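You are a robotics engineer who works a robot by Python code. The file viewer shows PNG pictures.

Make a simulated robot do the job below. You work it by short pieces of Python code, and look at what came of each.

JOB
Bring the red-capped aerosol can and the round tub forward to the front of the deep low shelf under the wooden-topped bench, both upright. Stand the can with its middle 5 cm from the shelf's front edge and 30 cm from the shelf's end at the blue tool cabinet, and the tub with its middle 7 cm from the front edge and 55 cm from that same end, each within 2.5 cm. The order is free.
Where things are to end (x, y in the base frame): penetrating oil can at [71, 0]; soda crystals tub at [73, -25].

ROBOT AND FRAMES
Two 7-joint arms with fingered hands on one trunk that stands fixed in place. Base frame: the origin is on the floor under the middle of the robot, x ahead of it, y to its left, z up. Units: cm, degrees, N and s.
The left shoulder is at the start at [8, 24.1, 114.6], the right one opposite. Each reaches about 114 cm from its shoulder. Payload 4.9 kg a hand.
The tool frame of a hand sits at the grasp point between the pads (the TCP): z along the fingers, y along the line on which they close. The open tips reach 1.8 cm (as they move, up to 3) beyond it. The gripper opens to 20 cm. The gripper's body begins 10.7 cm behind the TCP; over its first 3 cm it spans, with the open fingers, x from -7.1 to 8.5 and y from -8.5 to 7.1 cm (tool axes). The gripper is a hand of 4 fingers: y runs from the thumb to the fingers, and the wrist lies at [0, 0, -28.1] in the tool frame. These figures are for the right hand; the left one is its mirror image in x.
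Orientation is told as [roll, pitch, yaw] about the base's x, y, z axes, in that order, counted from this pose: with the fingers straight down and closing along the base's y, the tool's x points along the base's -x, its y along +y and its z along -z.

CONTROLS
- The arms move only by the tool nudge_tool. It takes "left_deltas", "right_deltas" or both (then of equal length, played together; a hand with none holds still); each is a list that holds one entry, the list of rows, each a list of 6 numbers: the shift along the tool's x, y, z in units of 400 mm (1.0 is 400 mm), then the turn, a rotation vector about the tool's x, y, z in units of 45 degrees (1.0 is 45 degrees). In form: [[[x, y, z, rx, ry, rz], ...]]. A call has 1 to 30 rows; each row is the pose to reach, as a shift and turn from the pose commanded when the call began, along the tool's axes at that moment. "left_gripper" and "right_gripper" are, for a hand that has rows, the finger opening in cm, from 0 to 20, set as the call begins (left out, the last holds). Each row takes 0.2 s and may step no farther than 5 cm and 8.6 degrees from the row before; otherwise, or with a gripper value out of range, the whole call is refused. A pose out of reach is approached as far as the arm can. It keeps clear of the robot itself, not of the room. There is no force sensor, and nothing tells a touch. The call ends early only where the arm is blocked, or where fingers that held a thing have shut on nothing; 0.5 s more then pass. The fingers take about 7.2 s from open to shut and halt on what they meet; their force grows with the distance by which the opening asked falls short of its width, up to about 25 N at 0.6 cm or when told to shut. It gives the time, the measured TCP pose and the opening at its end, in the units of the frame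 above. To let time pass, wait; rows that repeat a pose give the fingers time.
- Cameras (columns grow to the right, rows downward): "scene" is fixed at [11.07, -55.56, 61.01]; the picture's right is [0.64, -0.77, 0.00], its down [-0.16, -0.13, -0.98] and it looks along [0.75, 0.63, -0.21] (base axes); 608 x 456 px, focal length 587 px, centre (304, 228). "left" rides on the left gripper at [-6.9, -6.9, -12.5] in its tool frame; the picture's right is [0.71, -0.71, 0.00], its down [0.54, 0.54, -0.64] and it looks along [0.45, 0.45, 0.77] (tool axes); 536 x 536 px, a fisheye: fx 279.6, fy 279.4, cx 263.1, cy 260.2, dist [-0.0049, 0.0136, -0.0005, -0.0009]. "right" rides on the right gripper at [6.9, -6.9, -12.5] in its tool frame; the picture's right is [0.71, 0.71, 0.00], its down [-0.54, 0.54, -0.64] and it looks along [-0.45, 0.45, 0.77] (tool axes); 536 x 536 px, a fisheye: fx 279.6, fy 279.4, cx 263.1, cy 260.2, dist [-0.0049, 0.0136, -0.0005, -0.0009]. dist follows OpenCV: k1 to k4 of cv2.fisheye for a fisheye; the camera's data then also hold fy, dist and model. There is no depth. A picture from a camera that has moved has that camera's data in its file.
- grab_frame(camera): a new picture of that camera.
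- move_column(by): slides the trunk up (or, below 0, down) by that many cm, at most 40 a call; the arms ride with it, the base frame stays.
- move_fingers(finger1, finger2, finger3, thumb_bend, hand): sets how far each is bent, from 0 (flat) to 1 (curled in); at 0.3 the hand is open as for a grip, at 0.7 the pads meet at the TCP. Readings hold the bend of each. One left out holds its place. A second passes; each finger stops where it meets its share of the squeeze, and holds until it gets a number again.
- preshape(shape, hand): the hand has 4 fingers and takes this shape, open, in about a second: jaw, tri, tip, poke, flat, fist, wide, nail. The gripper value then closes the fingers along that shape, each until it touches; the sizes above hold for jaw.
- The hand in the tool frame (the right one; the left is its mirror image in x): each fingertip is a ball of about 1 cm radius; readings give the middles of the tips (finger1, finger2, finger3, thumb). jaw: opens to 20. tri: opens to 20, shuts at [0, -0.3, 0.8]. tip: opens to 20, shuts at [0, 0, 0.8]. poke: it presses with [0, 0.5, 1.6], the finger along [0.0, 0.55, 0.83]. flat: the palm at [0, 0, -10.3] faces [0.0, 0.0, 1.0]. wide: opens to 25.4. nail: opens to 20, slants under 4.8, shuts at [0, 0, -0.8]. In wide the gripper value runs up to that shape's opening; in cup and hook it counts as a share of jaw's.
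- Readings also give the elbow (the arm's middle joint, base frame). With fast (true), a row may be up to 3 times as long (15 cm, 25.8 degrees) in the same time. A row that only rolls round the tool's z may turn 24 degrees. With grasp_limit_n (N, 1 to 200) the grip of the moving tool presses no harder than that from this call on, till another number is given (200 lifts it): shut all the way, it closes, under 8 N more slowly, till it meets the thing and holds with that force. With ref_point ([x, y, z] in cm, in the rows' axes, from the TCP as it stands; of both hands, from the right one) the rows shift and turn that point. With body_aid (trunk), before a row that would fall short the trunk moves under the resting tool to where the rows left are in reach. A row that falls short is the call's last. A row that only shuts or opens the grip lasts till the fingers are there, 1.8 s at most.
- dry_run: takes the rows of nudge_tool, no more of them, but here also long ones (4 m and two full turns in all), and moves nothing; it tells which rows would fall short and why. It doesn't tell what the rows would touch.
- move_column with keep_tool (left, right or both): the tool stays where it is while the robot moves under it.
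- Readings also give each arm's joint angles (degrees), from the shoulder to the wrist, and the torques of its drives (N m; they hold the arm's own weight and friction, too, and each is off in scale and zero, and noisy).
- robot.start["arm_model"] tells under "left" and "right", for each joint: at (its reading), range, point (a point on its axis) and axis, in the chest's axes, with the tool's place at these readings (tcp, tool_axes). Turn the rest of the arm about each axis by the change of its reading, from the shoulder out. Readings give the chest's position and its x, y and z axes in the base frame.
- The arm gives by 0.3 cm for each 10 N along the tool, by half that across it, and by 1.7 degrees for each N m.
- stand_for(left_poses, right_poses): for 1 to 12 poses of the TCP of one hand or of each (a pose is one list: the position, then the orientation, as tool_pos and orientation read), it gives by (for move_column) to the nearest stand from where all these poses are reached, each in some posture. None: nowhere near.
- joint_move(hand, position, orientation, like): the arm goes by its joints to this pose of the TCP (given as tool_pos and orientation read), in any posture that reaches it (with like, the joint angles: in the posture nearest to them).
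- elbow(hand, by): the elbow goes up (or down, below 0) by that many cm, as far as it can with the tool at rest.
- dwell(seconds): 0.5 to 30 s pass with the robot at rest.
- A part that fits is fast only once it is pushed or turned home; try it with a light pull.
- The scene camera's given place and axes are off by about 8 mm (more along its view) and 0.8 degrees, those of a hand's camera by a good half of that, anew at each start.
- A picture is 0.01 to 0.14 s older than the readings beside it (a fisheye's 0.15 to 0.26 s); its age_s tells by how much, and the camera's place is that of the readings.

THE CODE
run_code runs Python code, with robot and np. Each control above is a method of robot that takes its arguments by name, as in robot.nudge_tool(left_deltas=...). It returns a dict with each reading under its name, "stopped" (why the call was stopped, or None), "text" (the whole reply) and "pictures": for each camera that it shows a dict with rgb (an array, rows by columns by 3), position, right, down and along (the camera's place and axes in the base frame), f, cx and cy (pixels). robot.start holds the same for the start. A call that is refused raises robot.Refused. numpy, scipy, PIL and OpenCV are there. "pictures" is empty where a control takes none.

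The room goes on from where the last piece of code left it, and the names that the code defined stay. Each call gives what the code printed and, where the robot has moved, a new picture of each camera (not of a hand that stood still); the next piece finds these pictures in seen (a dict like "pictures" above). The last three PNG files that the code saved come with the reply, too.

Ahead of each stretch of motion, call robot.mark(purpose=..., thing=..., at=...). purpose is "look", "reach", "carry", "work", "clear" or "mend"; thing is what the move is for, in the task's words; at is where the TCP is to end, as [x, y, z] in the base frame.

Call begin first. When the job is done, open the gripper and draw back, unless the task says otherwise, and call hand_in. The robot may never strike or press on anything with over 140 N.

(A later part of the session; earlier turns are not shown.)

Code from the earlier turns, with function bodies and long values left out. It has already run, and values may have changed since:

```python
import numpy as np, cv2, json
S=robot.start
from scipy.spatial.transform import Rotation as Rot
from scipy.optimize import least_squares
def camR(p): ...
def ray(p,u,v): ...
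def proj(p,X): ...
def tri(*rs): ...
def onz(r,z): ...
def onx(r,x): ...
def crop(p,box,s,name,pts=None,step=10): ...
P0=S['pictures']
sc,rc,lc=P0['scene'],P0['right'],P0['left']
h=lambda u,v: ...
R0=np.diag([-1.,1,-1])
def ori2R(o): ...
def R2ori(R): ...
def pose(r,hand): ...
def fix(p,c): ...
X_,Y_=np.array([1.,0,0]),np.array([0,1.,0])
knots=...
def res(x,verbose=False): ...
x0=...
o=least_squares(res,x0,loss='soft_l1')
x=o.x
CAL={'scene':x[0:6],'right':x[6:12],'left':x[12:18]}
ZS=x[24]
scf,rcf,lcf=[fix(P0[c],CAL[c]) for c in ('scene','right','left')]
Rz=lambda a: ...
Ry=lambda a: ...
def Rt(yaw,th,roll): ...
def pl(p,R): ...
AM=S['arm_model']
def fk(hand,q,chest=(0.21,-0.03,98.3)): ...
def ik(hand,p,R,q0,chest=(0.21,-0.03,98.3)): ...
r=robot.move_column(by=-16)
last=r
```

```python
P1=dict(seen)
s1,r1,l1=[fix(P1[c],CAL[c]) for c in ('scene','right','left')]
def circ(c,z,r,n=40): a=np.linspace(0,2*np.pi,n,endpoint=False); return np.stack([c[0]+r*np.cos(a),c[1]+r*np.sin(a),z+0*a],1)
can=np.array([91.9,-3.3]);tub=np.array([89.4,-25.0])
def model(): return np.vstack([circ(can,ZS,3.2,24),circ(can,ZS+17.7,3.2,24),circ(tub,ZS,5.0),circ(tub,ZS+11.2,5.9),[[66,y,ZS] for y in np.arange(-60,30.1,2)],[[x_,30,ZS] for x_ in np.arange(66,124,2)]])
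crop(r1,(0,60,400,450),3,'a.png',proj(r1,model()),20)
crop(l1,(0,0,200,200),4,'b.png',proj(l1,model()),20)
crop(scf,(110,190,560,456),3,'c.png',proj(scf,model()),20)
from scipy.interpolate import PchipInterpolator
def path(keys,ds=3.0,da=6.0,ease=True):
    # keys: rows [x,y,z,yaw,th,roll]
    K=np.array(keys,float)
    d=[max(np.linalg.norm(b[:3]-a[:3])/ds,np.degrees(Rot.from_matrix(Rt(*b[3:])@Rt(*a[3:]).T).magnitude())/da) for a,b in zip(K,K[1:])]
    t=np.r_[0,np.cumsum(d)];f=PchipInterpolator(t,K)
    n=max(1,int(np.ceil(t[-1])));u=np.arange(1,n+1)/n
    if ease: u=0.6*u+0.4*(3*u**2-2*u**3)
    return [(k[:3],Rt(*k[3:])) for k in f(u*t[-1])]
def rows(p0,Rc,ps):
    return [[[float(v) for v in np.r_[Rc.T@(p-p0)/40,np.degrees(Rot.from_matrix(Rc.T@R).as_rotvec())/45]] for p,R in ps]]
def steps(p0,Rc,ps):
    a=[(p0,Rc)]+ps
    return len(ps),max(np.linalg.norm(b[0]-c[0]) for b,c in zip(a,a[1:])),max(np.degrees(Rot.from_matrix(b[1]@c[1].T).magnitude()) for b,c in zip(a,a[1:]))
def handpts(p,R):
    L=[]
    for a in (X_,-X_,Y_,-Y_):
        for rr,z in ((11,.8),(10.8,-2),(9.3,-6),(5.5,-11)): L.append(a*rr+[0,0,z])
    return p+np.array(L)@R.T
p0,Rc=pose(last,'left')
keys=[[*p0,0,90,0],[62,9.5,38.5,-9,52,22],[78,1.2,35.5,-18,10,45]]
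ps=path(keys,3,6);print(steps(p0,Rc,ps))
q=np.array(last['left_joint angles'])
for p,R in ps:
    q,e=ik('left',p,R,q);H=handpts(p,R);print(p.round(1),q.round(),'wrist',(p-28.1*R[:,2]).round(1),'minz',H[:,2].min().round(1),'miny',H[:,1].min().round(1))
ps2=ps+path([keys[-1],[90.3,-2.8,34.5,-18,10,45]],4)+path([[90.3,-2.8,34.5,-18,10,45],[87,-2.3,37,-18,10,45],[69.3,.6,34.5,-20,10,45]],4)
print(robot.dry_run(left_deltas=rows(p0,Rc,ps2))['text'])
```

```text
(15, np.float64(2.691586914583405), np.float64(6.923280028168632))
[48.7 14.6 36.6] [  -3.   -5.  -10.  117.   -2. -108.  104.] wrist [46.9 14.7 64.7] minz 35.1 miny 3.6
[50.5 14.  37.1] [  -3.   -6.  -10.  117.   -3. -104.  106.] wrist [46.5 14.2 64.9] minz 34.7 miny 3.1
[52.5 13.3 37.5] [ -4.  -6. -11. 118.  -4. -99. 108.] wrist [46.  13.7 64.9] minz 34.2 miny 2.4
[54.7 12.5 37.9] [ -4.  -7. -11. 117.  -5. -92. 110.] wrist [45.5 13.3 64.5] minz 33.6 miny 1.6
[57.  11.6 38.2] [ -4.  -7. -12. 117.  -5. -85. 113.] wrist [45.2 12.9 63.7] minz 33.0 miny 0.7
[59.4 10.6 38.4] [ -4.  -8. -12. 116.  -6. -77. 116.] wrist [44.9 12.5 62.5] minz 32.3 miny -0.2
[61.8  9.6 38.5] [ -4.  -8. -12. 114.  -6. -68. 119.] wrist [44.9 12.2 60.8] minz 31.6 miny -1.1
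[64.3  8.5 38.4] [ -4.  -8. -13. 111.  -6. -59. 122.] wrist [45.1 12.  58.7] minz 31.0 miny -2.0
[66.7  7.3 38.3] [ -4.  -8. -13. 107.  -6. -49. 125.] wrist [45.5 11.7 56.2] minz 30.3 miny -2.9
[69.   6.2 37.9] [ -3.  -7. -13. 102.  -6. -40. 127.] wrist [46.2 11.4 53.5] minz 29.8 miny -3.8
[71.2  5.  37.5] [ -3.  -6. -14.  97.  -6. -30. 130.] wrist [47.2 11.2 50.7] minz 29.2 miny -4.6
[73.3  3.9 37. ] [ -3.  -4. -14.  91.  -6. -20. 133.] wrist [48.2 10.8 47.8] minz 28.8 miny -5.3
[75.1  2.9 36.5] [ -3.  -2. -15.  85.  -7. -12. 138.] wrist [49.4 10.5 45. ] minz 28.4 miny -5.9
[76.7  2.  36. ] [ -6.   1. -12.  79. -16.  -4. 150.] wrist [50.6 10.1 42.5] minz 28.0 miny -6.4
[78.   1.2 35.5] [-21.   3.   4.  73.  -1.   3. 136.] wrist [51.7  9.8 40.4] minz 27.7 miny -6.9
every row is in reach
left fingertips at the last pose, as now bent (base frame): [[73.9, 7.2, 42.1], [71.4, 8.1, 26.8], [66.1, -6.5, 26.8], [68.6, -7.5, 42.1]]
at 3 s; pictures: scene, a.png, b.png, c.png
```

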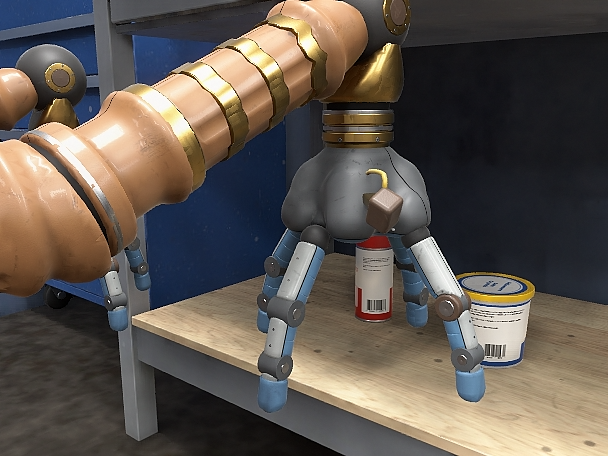

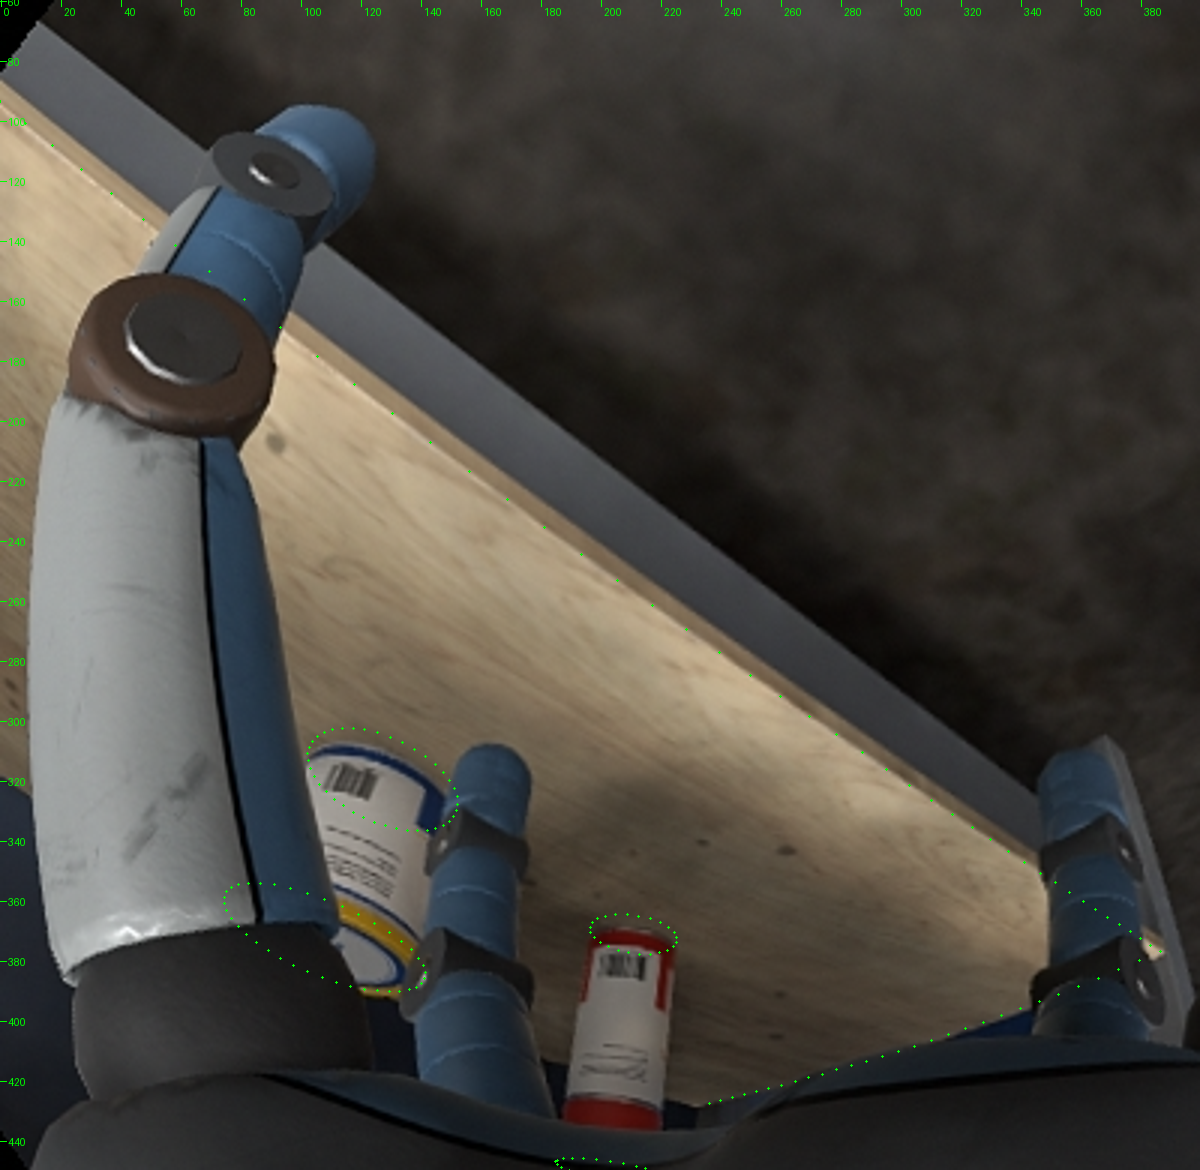

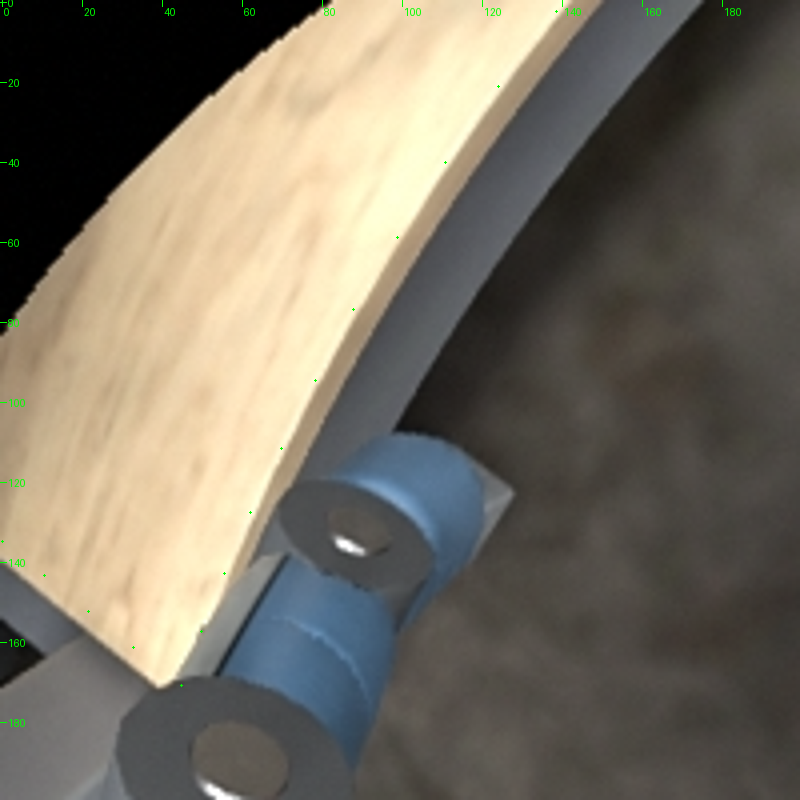

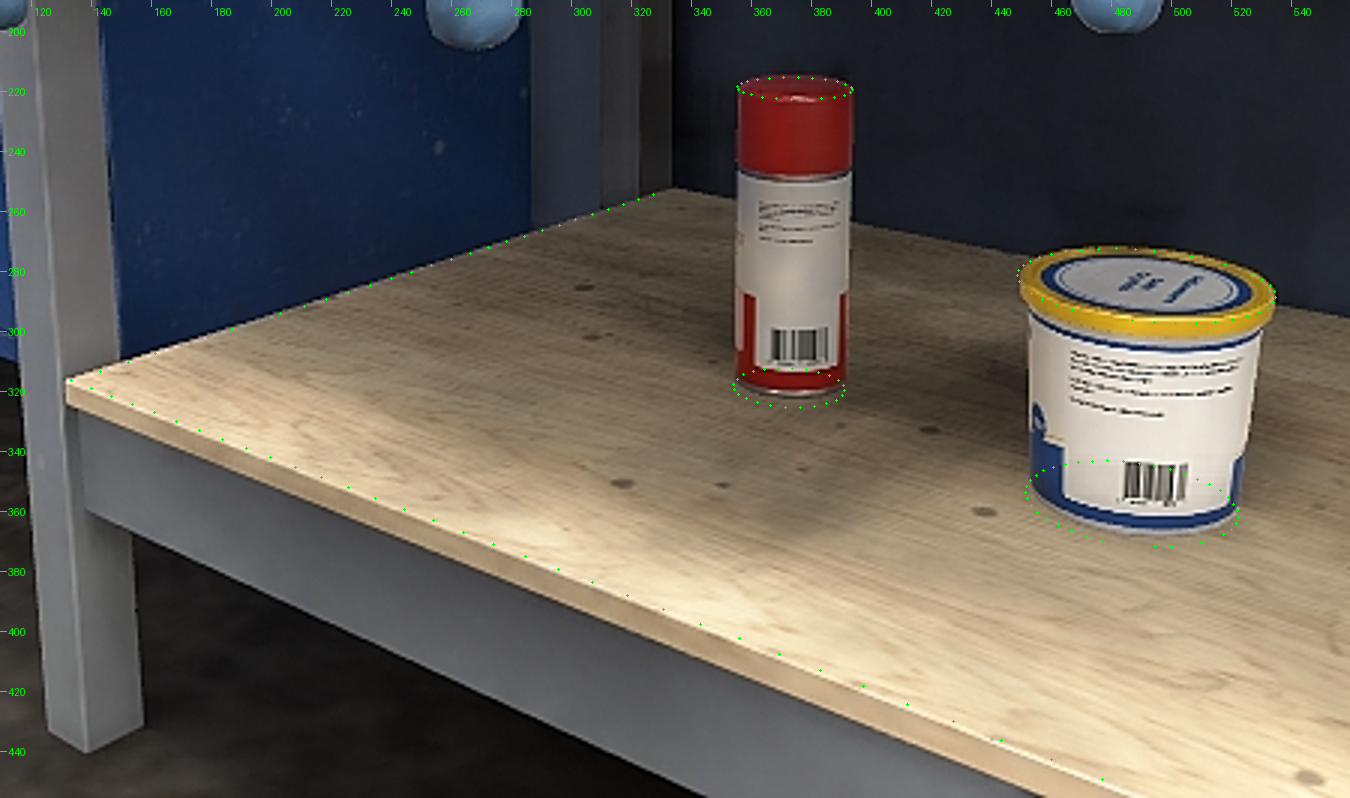

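```python
def path(keys,ds=3.0,da=5.0):
    K=np.array(keys,float)
    d=[max(np.linalg.norm(b[:3]-a[:3])/ds,np.degrees(Rot.from_matrix(Rt(*b[3:])@Rt(*a[3:]).T).magnitude())/da) for a,b in zip(K,K[1:])]
    t=np.r_[0,np.cumsum(d)];f=PchipInterpolator(t,K)
    n=max(1,int(np.ceil(t[-1])));u=np.arange(1,n+1)/n
    u=0.25*u+0.75*(3*u**2-2*u**3)
    return [(k[:3],Rt(*k[3:])) for k in f(u*t[-1])]
def show(r,hand):
    print('stopped',r['stopped'],'t',r['time_s'],'chest',r['chest position'])
    for k in ('tool_pos','orientation','grip_width','bend','fingertips','joint angles','joint torques','elbow'): print(' ',k,r[hand+'_'+k])
def go(hand,keys,ds=3.0,da=5.0,grip=None,base=None,**kw):
    global last
    ps=path(keys,ds,da);p0,Rc=pose(last,hand) if base is None else base
    print('steps',steps(p0,Rc,ps),'aim',ps[-1][0],R2ori(ps[-1][1]))
    a={hand+'_deltas':rows(p0,Rc,ps)}
    if grip is not None: a[hand+'_gripper']=grip
    last=robot.nudge_tool(**a,**kw);show(last,hand);return last
p0,Rc=pose(last,'left')
kL=[80,0.8,35.5,-18,10,45]
robot.mark(purpose="reach",thing="red-capped aerosol can",at=kL[:3])
r=go('left',[[*p0,0,90,0],[62.5,9.3,38.5,-9,52,22],kL],3,4.5,grip=16)
```

```text
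steps (20, np.float64(2.456570148940367), np.float64(5.941363286343818)) aim [80.   0.8 35.5] [-75.998 -44.136  62.149]
stopped None t 7.8 chest [0.32, 0.07, 98.49]
  tool_pos [79.8, 0.79, 35.58]
  orientation [-75.5, -44.1, 61.9]
  grip_width 15.62
  bend [0.38, 0.38, 0.38, 0.4]
  fingertips [[-8.9, 0.0, 0.78], [-0.07, 8.95, 0.8], [8.96, 0.02, 0.7], [0.04, -9.06, 0.77]]
  joint angles [-25.1, 6.0, 8.2, 70.4, -14.7, 3.6, 148.6]
  joint torques [-0.18, 20.1, -0.19, 15.36, 0.06, 2.02, 0.05]
  elbow [16.22, 20.88, 54.42]
at 8 s; pictures: scene, left
```

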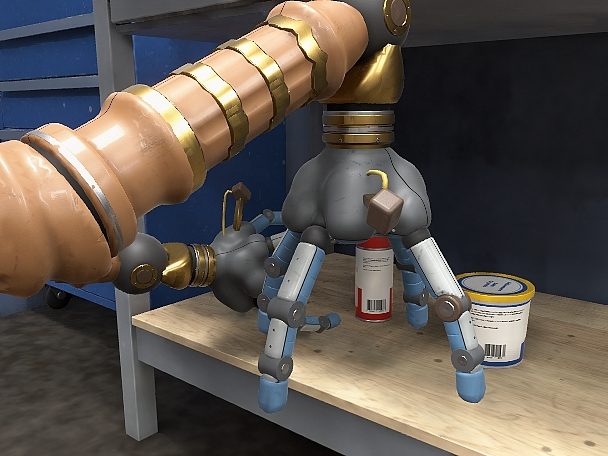

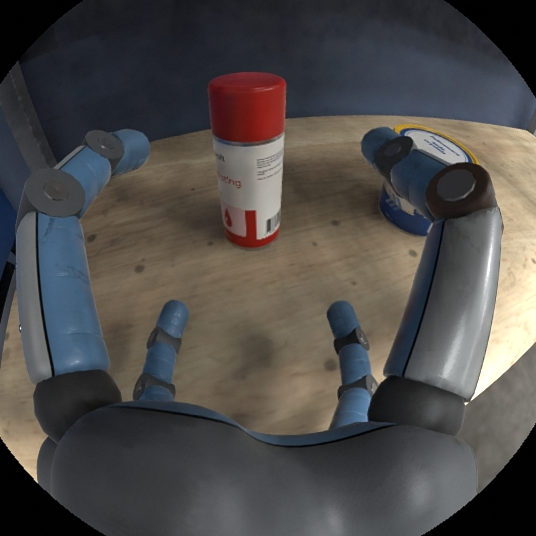

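```python
P2=dict(seen);l2=fix(P2['left'],CAL['left'])
crop(l2,(170,60,350,260),5,'a.png',proj(l2,model()))
crop(l2,(100,100,520,320),3,'b.png',proj(l2,np.vstack([model(),np.c_[x[25:25+2*len(knots)].reshape(-1,2),[ZS]*len(knots)]])),20)
print(x[25:25+2*len(knots)].reshape(-1,2),proj(l2,np.c_[x[25:25+2*len(knots)].reshape(-1,2),[ZS]*len(knots)]))
```

```text
[[ 83.726 -20.116]
 [ 75.194  -4.322]
 [ 75.092 -43.006]
 [ 98.93   18.127]
 [ 91.273 -12.822]
 [ 78.277  -8.346]] [[412.393 252.335]
 [330.929 364.602]
 [532.09  259.612]
 [ 92.5   237.905]
 [334.865 222.298]
 [354.893 321.316]]
at 8 s; pictures: a.png, b.png
```

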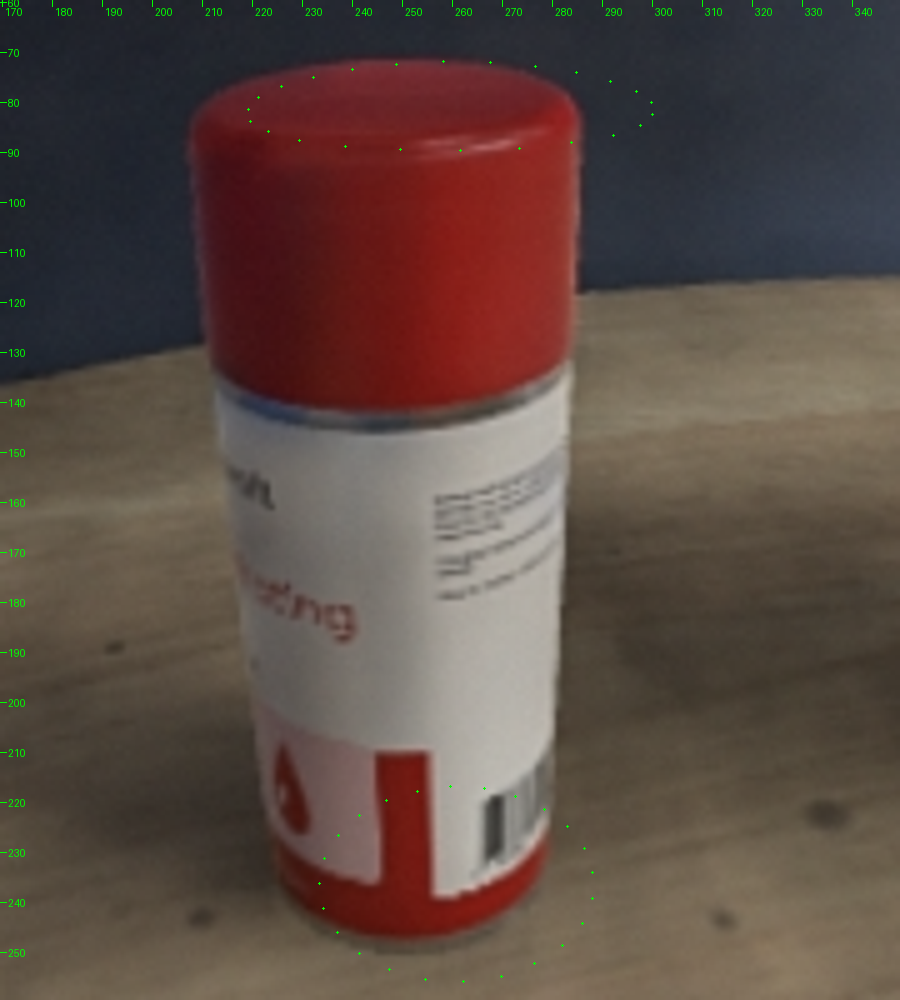

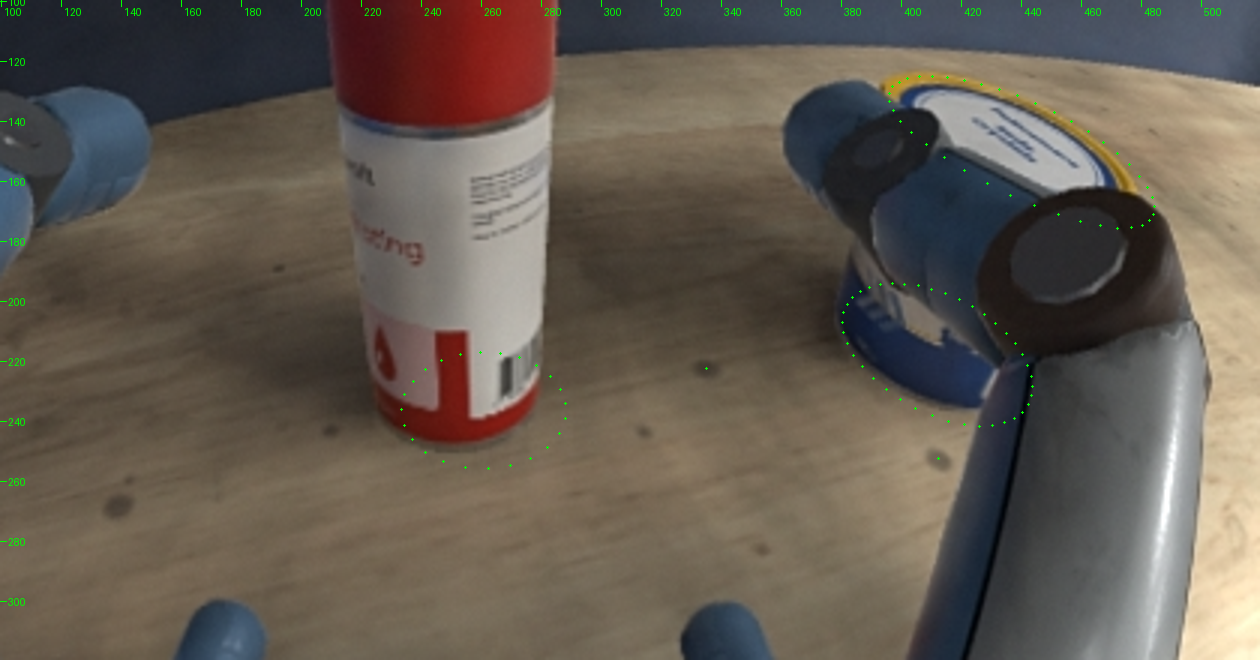

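```python
def sil(p,u,v,c):
    o,d=ray(p,u,v);d2=d[:2]/np.linalg.norm(d[:2]);w=c-o[:2];return abs(d2[0]*w[1]-d2[1]*w[0])
obs=[(l2,207.7,90),(l2,285.7,88),(l2,211.5,130),(l2,283.7,128),(l2,220.3,200),(l2,280.5,200),(scf,355,240),(scf,393.4,240),(scf,354.5,300),(scf,391.6,300),(rcf,196.8,372),(rcf,225,368),(r1,187.5,430),(r1,220.3,430)]
def f(z):
    c=z[:2];r=[sil(p,u,v,c)-z[2] for p,u,v in obs]
    for p,u,v in [(l2,251,249.5),(scf,374,321.7)]: r.append(.5*(np.linalg.norm(onz(ray(p,u,v),ZS)[:2]-c)-z[2]))
    return r
o=least_squares(f,[93,-2.5,3.2]);print(o.x,o.fun);can=o.x[:2];rcan=o.x[2]
for u,v in [(247,141.5),(247,80)]:
    oo,d=ray(l2,u,v);D=np.linalg.norm(can-oo[:2]);print([ (oo+d*(D-k)/np.linalg.norm(d[:2]))[2]-ZS for k in (rcan,0)])
crop(l2,(170,60,350,260),5,'a.png',proj(l2,model()))
```

```text
[93.094 -2.515  3.211] [-0.004  0.048  0.022  0.016 -0.017  0.038  0.05   0.073 -0.004  0.046 -0.128 -0.139 -0.03   0.114 -0.022 -0.148]
[np.float64(13.065635673156677), np.float64(11.508297293605992)]
[np.float64(18.225877175257608), np.float64(17.467185784073166)]
at 8 s; pictures: a.png
```

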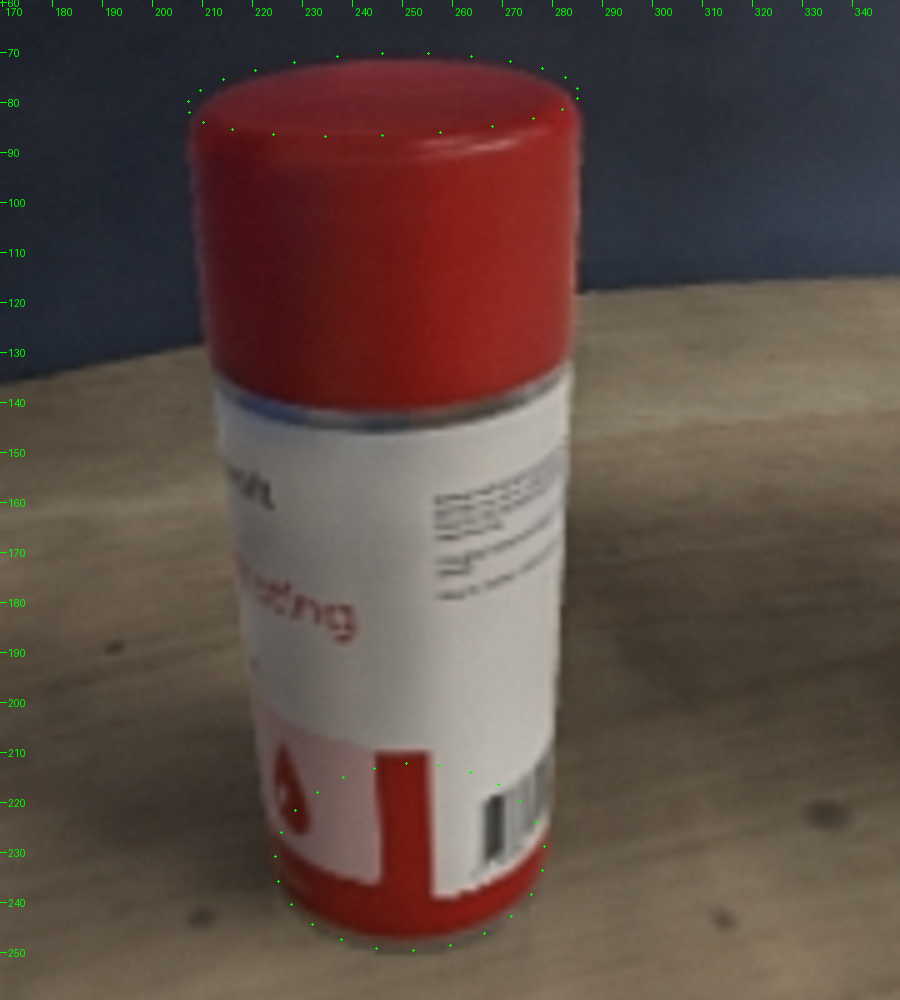

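```python
p0,Rc=pose(last,'left')
for th,z in [(12,35),(15,32.9),(17,32.9),(14,34)]:
    R=Rt(-17.5,th,45);g=np.r_[can,z]-0.5*np.r_[R[:2,2],0]
    ps=path([[*p0,-18,10,45],[*(g-6*np.r_[R[:2,2],-.15]),-17.5,th,45],[*g,-17.5,th,45]],1.5)
    q,e=ik('left',g,R,np.array(last['left_joint angles']))
    print(th,z,g,q.round(),e.round(2),robot.dry_run(left_deltas=rows(p0,Rc,ps))['text'])
```

```text
12 35 [92.628 -2.368 35.   ] [-21.  29.   9.  38. -16.  12. 146.] 0.0 every row is in reach
left fingertips at the last pose, as now bent (base frame): [[96.7, 2.9, 41.1], [94.3, 3.7, 28.8], [90.4, -8.3, 28.8], [92.8, -9.1, 41.2]]
15 32.9 [92.633 -2.369 32.9  ] [-21.  31.   9.  34. -16.  11. 146.] 0.0 every row is in reach
left fingertips at the last pose, as now bent (base frame): [[97.0, 2.8, 38.9], [94.0, 3.8, 26.7], [90.1, -8.2, 26.7], [93.1, -9.2, 39.0]]
17 32.9 [92.638 -2.371 32.9  ] [-20.  30.   6.  36. -17.   7. 148.] 0.0 every row is in reach
left fingertips at the last pose, as now bent (base frame): [[97.2, 2.8, 38.8], [93.8, 3.9, 26.8], [89.9, -8.1, 26.8], [93.3, -9.3, 38.9]]
14 34 [92.631 -2.369 34.   ] [-21.  29.   8.  37. -16.  10. 146.] 0.0 every row is in reach
left fingertips at the last pose, as now bent (base frame): [[96.9, 2.9, 40.1], [94.1, 3.8, 27.8], [90.2, -8.2, 27.8], [93.0, -9.2, 40.1]]
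at 8 s; pictures: scene
```

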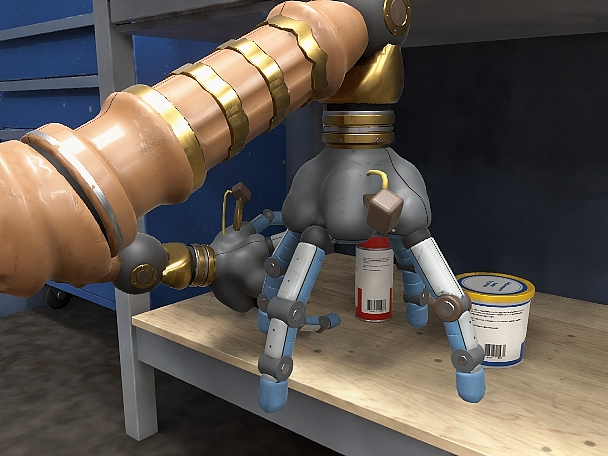

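```python
th=12;R=Rt(-17.5,th,45);g=np.r_[can,33.0]-0.5*np.r_[R[:2,2],0]
kG=[*g,-17.5,th,45]
keys=[[*p0,-18,10,45],[*(g-6*np.r_[R[:2,2],-.17]),-17.5,th,45],kG]
t=robot.dry_run(left_deltas=rows(p0,Rc,path(keys,1.5)))['text'];print(t)
if t.startswith('every row'):
    robot.mark(purpose="reach",thing="red-capped aerosol can",at=[float(v) for v in g])
    r=go('left',keys,1.5,grip=13)
```

```text
every row is in reach
left fingertips at the last pose, as now bent (base frame): [[96.7, 2.9, 39.1], [94.3, 3.7, 26.8], [90.5, -8.3, 26.8], [92.8, -9.1, 39.2]]
steps (9, np.float64(2.0452175549445615), np.float64(0.5975990807283326)) aim [92.628 -2.368 33.   ] [-73.269 -43.761  60.755]
stopped None t 10.0 chest [0.39, -0.08, 98.55]
  tool_pos [92.85, -2.3, 33.02]
  orientation [-74.2, -44.0, 61.3]
  grip_width 12.92
  bend [0.44, 0.44, 0.44, 0.44]
  fingertips [[-7.43, -0.03, 0.86], [-0.01, 7.4, 0.9], [7.46, -0.03, 0.84], [-0.06, -7.42, 0.78]]
  joint angles [-20.5, 32.8, 10.2, 27.2, -13.8, 19.3, 141.4]
  joint torques [-1.36, 34.09, -0.1, 13.06, 0.25, 1.92, -0.08]
  elbow [34.25, 15.23, 62.94]
at 10 s; pictures: scene, left
```

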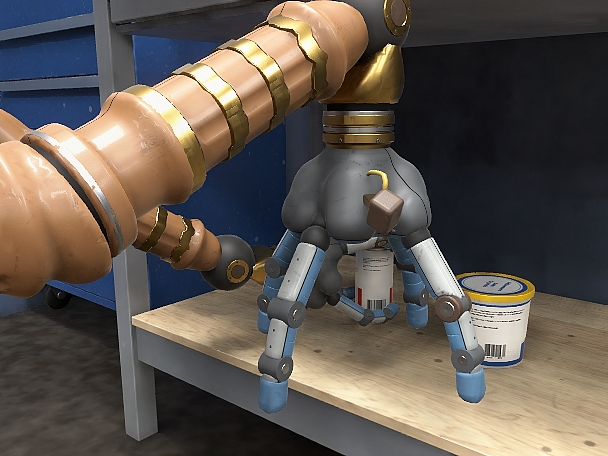

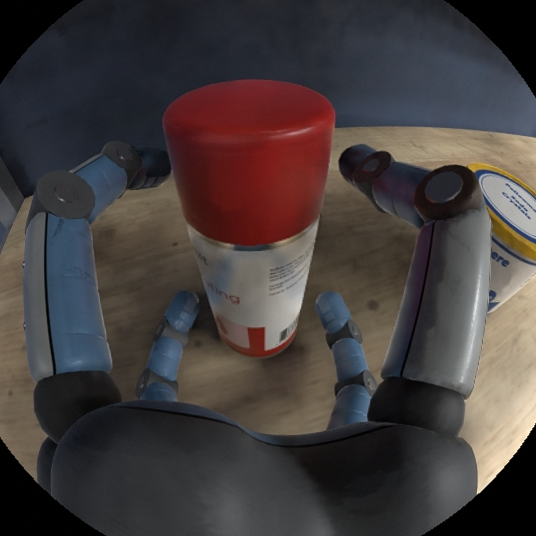

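```python
P3=dict(seen);l3=fix(P3['left'],CAL['left'])
crop(l3,(120,60,400,380),3,'a.png',proj(l3,model()),20)
last=robot.nudge_tool(left_deltas=[[[0,0,0,0,0,0]]],left_gripper=6,grasp_limit_n=20);show(last,'left')
```

```text
stopped None t 12.2 chest [0.41, -0.09, 98.55]
  tool_pos [92.91, -2.47, 33.17]
  orientation [-74.1, -44.0, 61.2]
  grip_width 7.47
  bend [0.63, 0.56, 0.56, 0.57]
  fingertips [[-3.25, -0.04, 0.14], [-0.88, 4.62, 0.5], [4.65, -0.98, 0.53], [0.02, -3.43, 0.27]]
  joint angles [-20.5, 32.4, 10.0, 28.2, -13.8, 18.7, 141.7]
  joint torques [-0.44, 35.97, -0.2, 15.18, 0.14, 2.62, 0.0]
  elbow [33.72, 15.18, 63.17]
at 12 s; pictures: scene, left, a.png
```

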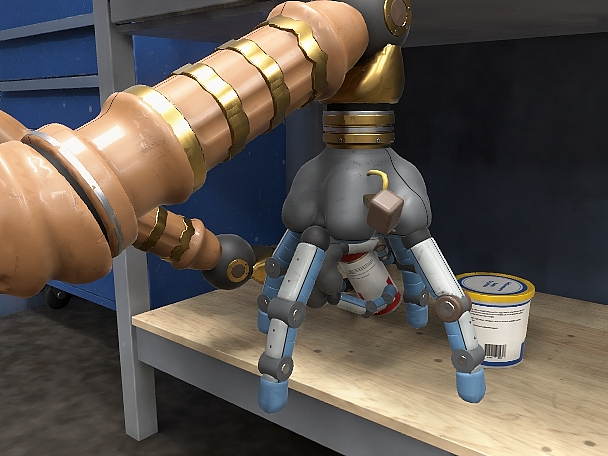

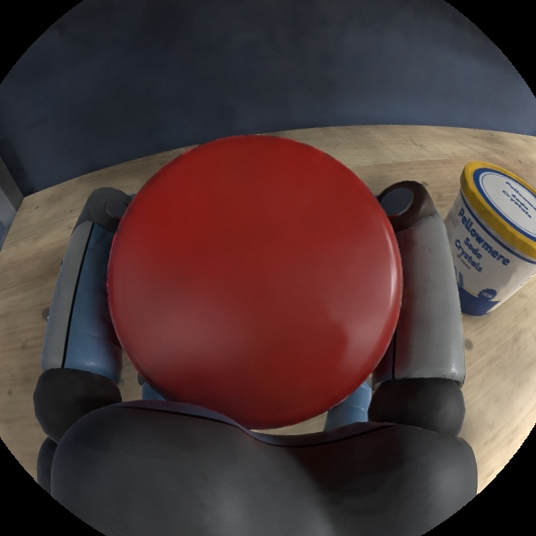

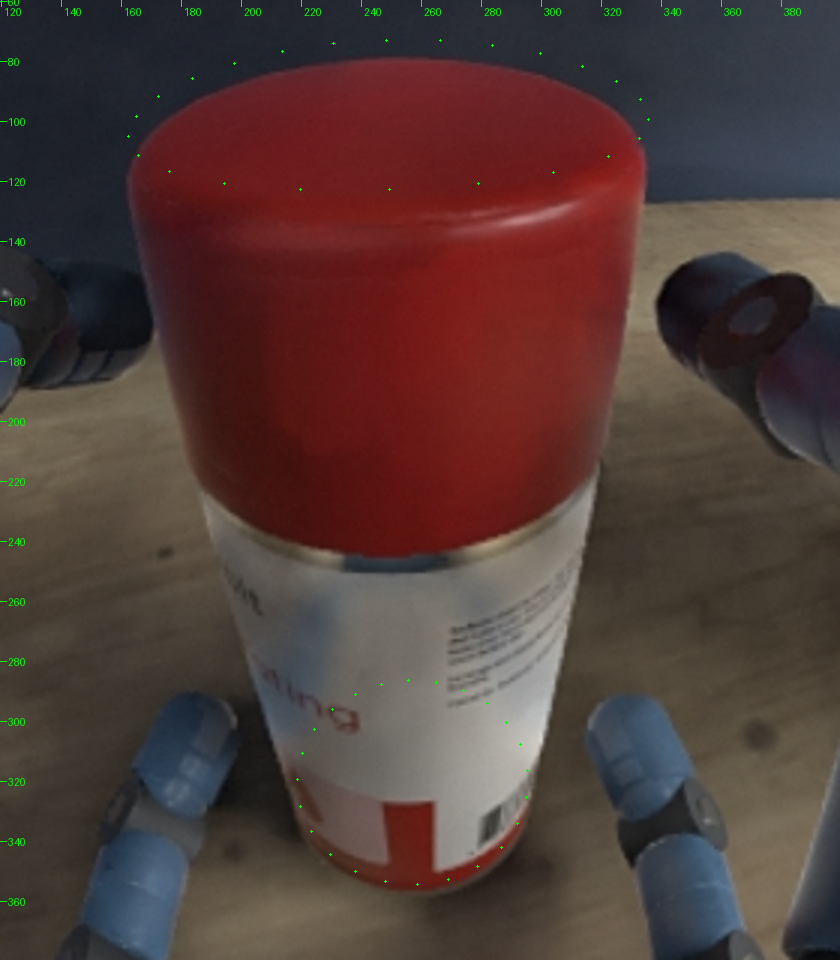

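```python
P4=dict(seen);P4['right']=robot.grab_frame(camera='right')['pictures']['right']
s4,r4,l4=[fix(P4[c],CAL[c]) for c in ('scene','right','left')]
def br(p,g=.6): q=dict(p);q['rgb']=np.clip((p['rgb']/255.)**g*255,0,255).astype(np.uint8);return q
p0,Rc=pose(last,'left');tips=p0+np.array(last['left_fingertips'])@Rc.T;print(tips)
crop(br(s4),(310,220,430,340),8,'a.png',proj(s4,tips))
crop(br(r4),(150,340,330,450),6,'b.png',proj(r4,tips))
crop(br(l4),(0,60,536,480),2,'c.png',proj(l4,tips),20)
```

```text
[[94.164 -0.492 35.428]
 [94.06   1.251 30.487]
 [91.714 -6.261 30.513]
 [92.875 -5.023 35.476]]
at 12 s; pictures: a.png, b.png, c.png
```

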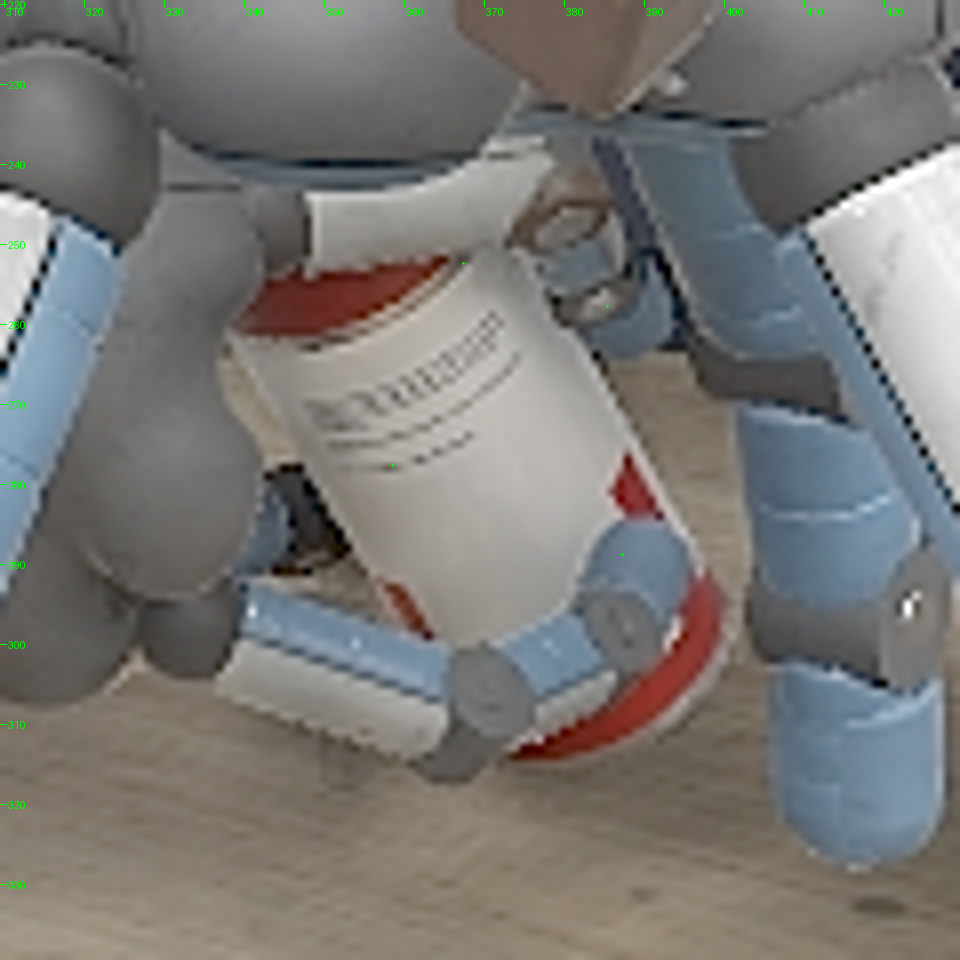

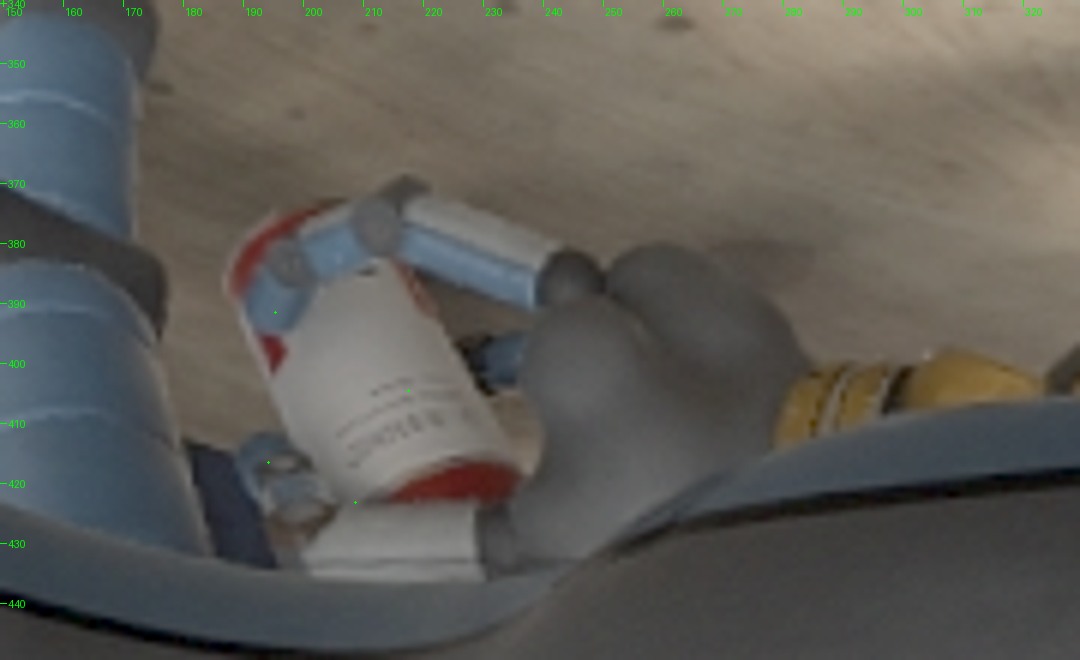

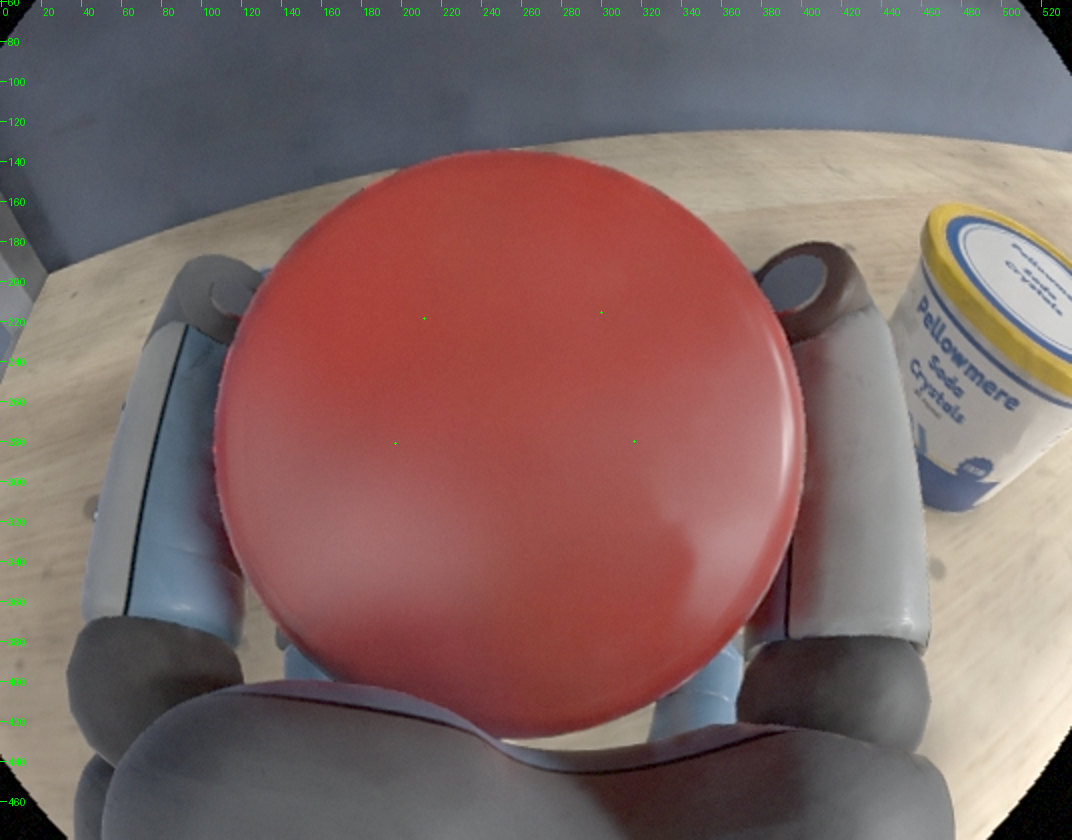

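```python
def line_dist(p,u,v,b,a):
    o,d=ray(p,u,v);n=np.cross(d,a);return abs((b-o)@n)/np.linalg.norm(n)
def rim_dist(p,u,v,c,a):
    o,d=ray(p,u,v);X=o+d*((c-o)@a)/(d@a);return np.linalg.norm(X-c)
def circ3(c,a,r,n=32):
    e1=np.cross(a,[0,1,0]);e1/=np.linalg.norm(e1);e2=np.cross(a,e1);t=np.linspace(0,2*np.pi,n,endpoint=False)
    return c+r*(np.outer(np.cos(t),e1)+np.outer(np.sin(t),e2))
def ray_circ(p,u,v,c,a,r):
    o,d=ray(p,u,v);C=circ3(c,a,r,720);return np.linalg.norm(np.cross(C-o,d),axis=1).min()*np.sign(rim_dist(p,u,v,c,a)-r)
def cp(box,s): return lambda X,Y:(box[0]+X/s-.5,box[1]+Y/s-.5)
A=cp((310,220),8);B=cp((150,340),6);C=cp((0,60),2)
sides=[(s4,*A(228,345)),(s4,*A(380,597)),(s4,*A(590,355)),(s4,*A(700,550)),(r4,*B(405,262)),(r4,*B(515,460)),(r4,*B(245,330)),(r4,*B(285,430))]
rims=[(s4,*A(738,620),0.1),(s4,*A(680,712),0.1),(s4,*A(590,760),0.1),(r4,*B(222,275),0.1),(r4,*B(260,220),0.1),(s4,*A(330,335),13.0),(s4,*A(410,295),13.0),(r4,*B(460,462),13.0)]
rims+=[(l4,*C(*a),17.1) for a in [(215,450),(805,440),(510,149),(510,739),(300,240),(720,238),(720,652),(300,652)]]
def fitcan(sides,rims,z0):
    def f(z):
        b=z[:3];a=np.array([z[3],z[4],1.]);a/=np.linalg.norm(a)
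        return [line_dist(p,u,v,b,a)-3.2 for p,u,v in sides]+[ray_circ(p,u,v,b+a*hh,a,3.15) for p,u,v,hh in rims]
    o=least_squares(f,z0,diff_step=1e-4);b=o.x[:3];a=np.array([o.x[3],o.x[4],1.]);a/=np.linalg.norm(a)
    print('base',b,'axis',a,'tilt',np.degrees(np.arccos(a[2])),'low',b[2]-3.2*np.hypot(*a[:2])-ZS,o.fun);return b,a
cb,ca=fitcan(sides,rims,[93.5,-2.6,27.5,-.55,.17])
cbT,caT=Rc.T@(cb-p0),Rc.T@ca;print(cbT,caT)
cm=lambda b,a:np.vstack([circ3(b+a*hh,a,3.2) for hh in (0,13,17.1)])
crop(br(s4),(310,220,430,340),8,'a.png',proj(s4,cm(cb,ca)))
crop(br(r4),(150,340,330,450),6,'b.png',proj(r4,cm(cb,ca)))
for t in tips: print('tip along',(t-cb)@ca,'rad',np.linalg.norm(np.cross(t-cb,ca)),(t-cb)-((t-cb)@ca)*ca)
```

```text
base [94.992 -3.586 26.534] axis [-0.523  0.175  0.834] tilt 33.48419491224686 low 0.32361948649168326 [-0.049  0.015  0.133  0.113  0.193  0.009 -0.213 -0.035  0.29   0.025 -0.053 -0.067 -0.066  0.161  0.201  0.062  0.163  0.021  0.131  0.058  0.144
  0.057  0.022  0.125]
[4.591 3.96  3.584] [-0.508 -0.494 -0.705]
tip along 8.391436190837561 rad 4.3513803672204086 [3.563 1.628 1.894]
tip along 4.629121552758437 rad 4.295816836118316 [1.49  4.028 0.091]
tip along 4.566642925812289 rad 3.589398616110891 [-0.889 -3.473  0.17 ]
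tip along 8.314192953630874 rad 4.167857795861829 [ 2.234 -2.89   2.007]
at 12 s; pictures: a.png, b.png
```

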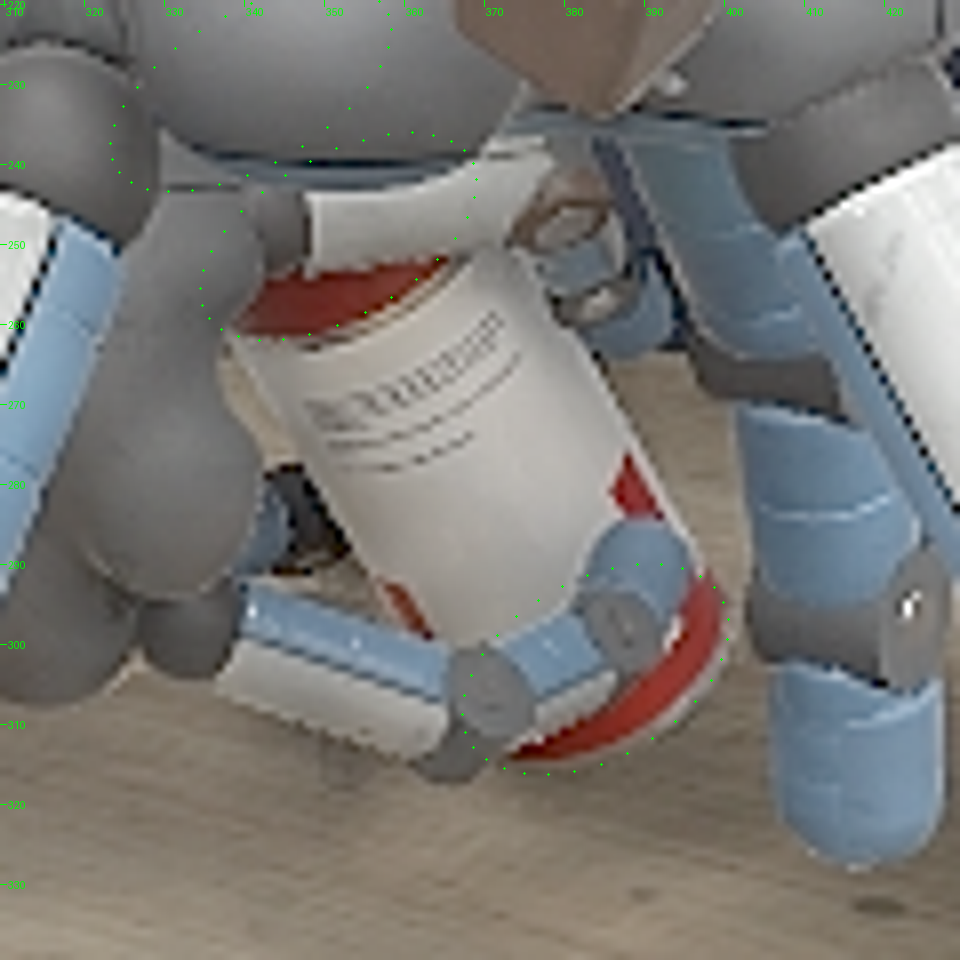

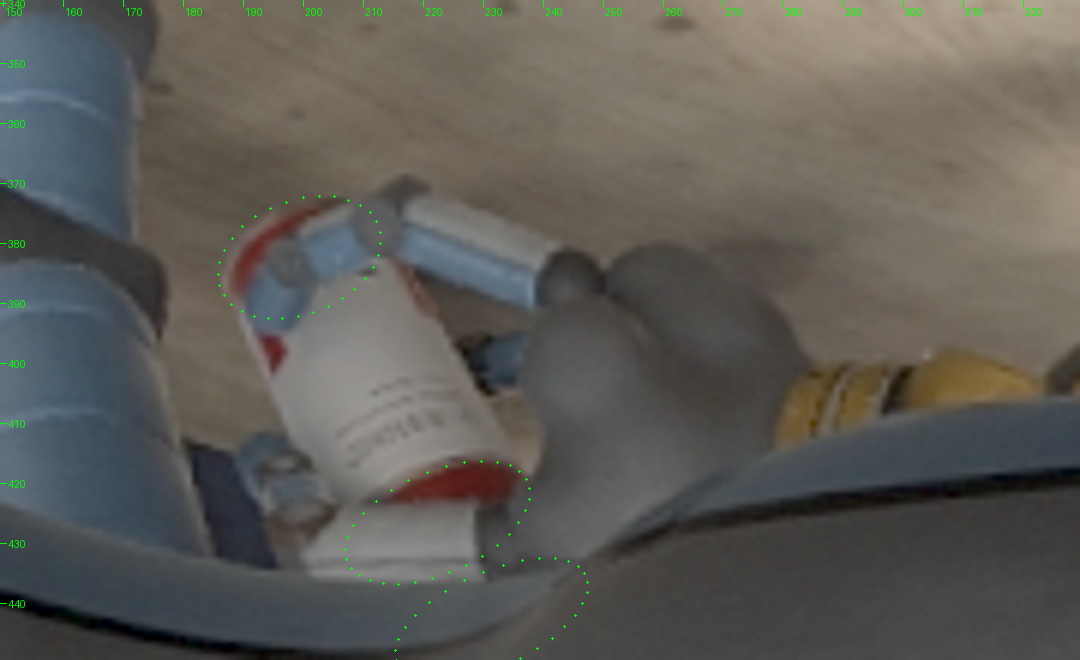

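```python
def upright(aT,yaw,z0):
    o=least_squares(lambda z:(Rt(yaw,*z)@aT)[:2],z0);return o.x
def ytr(R,z0):
    return least_squares(lambda z:Rot.from_matrix(Rt(*z)@R.T).as_rotvec(),z0).x
k0=ytr(Rc,[-17.5,12,45]);thU,roU=upright(caT,-18,[45,45]);print(k0,thU,roU)
def objpath(keys,off,ds,da):
    return [(p-R@off,R) for p,R in path(keys,ds,da)]
keys=[[*cb,*k0],[93.3,-3.3,ZS+3.2,-17.7,24,45],[87,-2.3,ZS+2.3,-18,thU-2,roU],[71.2,0,ZS+1.7,-18,thU,roU]]
ps=objpath(keys,cbT,1.8,3.0);print(steps(p0,Rc,ps))
for p,R in ps:
    a=R@caT;b=p+R@cbT;print(p.round(1),'low',(b[2]-3.2*np.hypot(*a[:2])-ZS).round(2),'tilt',np.degrees(np.arccos(min(1,a[2]))).round(1))
t=robot.dry_run(left_deltas=rows(p0,Rc,ps))['text'];print(t)
if t.startswith('every row'):
    robot.mark(purpose="carry",thing="red-capped aerosol can",at=[float(v) for v in ps[-1][0]-[0,0,1.7]])
    last=robot.nudge_tool(left_deltas=rows(p0,Rc,ps));show(last,'left');print(ps[-1][0],R2ori(ps[-1][1]))
```

```text
[-17.607  11.366  44.883] 44.84495790265028 44.21535528340732
(20, np.float64(2.0382656857835406), np.float64(4.8319599769420565))
[93.  -2.5 33.4] low 0.52 tilt 32.4
[93.  -2.5 33.6] low 0.81 tilt 30.8
[93.  -2.6 34. ] low 1.18 tilt 28.7
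[92.9 -2.6 34.3] low 1.57 tilt 26.0
[92.8 -2.6 34.5] low 1.9 tilt 23.0
[92.6 -2.6 34.6] low 2.12 tilt 19.7
[92.2 -2.7 34.6] low 2.24 tilt 15.4
[91.6 -2.7 34.3] low 2.3 tilt 10.5
[90.7 -2.6 34. ] low 2.29 tilt 6.0
[89.4 -2.5 33.7] low 2.24 tilt 2.9
[87.9 -2.3 33.6] low 2.15 tilt 1.8
[86.1 -2.1 33.4] low 2.06 tilt 1.3
[84.2 -1.8 33.3] low 1.98 tilt 0.9
[82.1 -1.5 33.2] low 1.9 tilt 0.5
[80.1 -1.2 33.1] low 1.84 tilt 0.3
[78.2 -0.9 33.1] low 1.79 tilt 0.2
[76.4 -0.7 33. ] low 1.75 tilt 0.1
[74.9 -0.5 33. ] low 1.73 tilt 0.0
[73.7 -0.3 33. ] low 1.71 tilt 0.0
[73.  -0.2 33. ] low 1.7 tilt 0.0
every row is in reach
left fingertips at the last pose, as now bent (base frame): [[75.2, 1.5, 34.5], [72.7, 4.0, 30.8], [70.2, -3.5, 30.8], [73.8, -3.0, 34.5]]
stopped None t 17.4 chest [0.34, -0.07, 98.59]
  tool_pos [72.86, -0.22, 32.96]
  orientation [-34.9, -30.4, 35.8]
  grip_width 7.45
  bend [0.63, 0.56, 0.56, 0.57]
  fingertips [[-3.07, -0.13, 0.29], [-0.88, 4.62, 0.5], [4.65, -0.94, 0.61], [0.02, -3.43, 0.27]]
  joint angles [-7.4, 4.9, -15.3, 89.2, -3.0, -48.9, 140.3]
  joint torques [-0.6, 20.91, 0.82, 17.62, -0.1, 1.93, -0.07]
  elbow [15.51, 21.96, 54.34]
[72.955 -0.188 32.964] [-35.036 -30.542  36.066]
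at 17 s; pictures: scene, left
```

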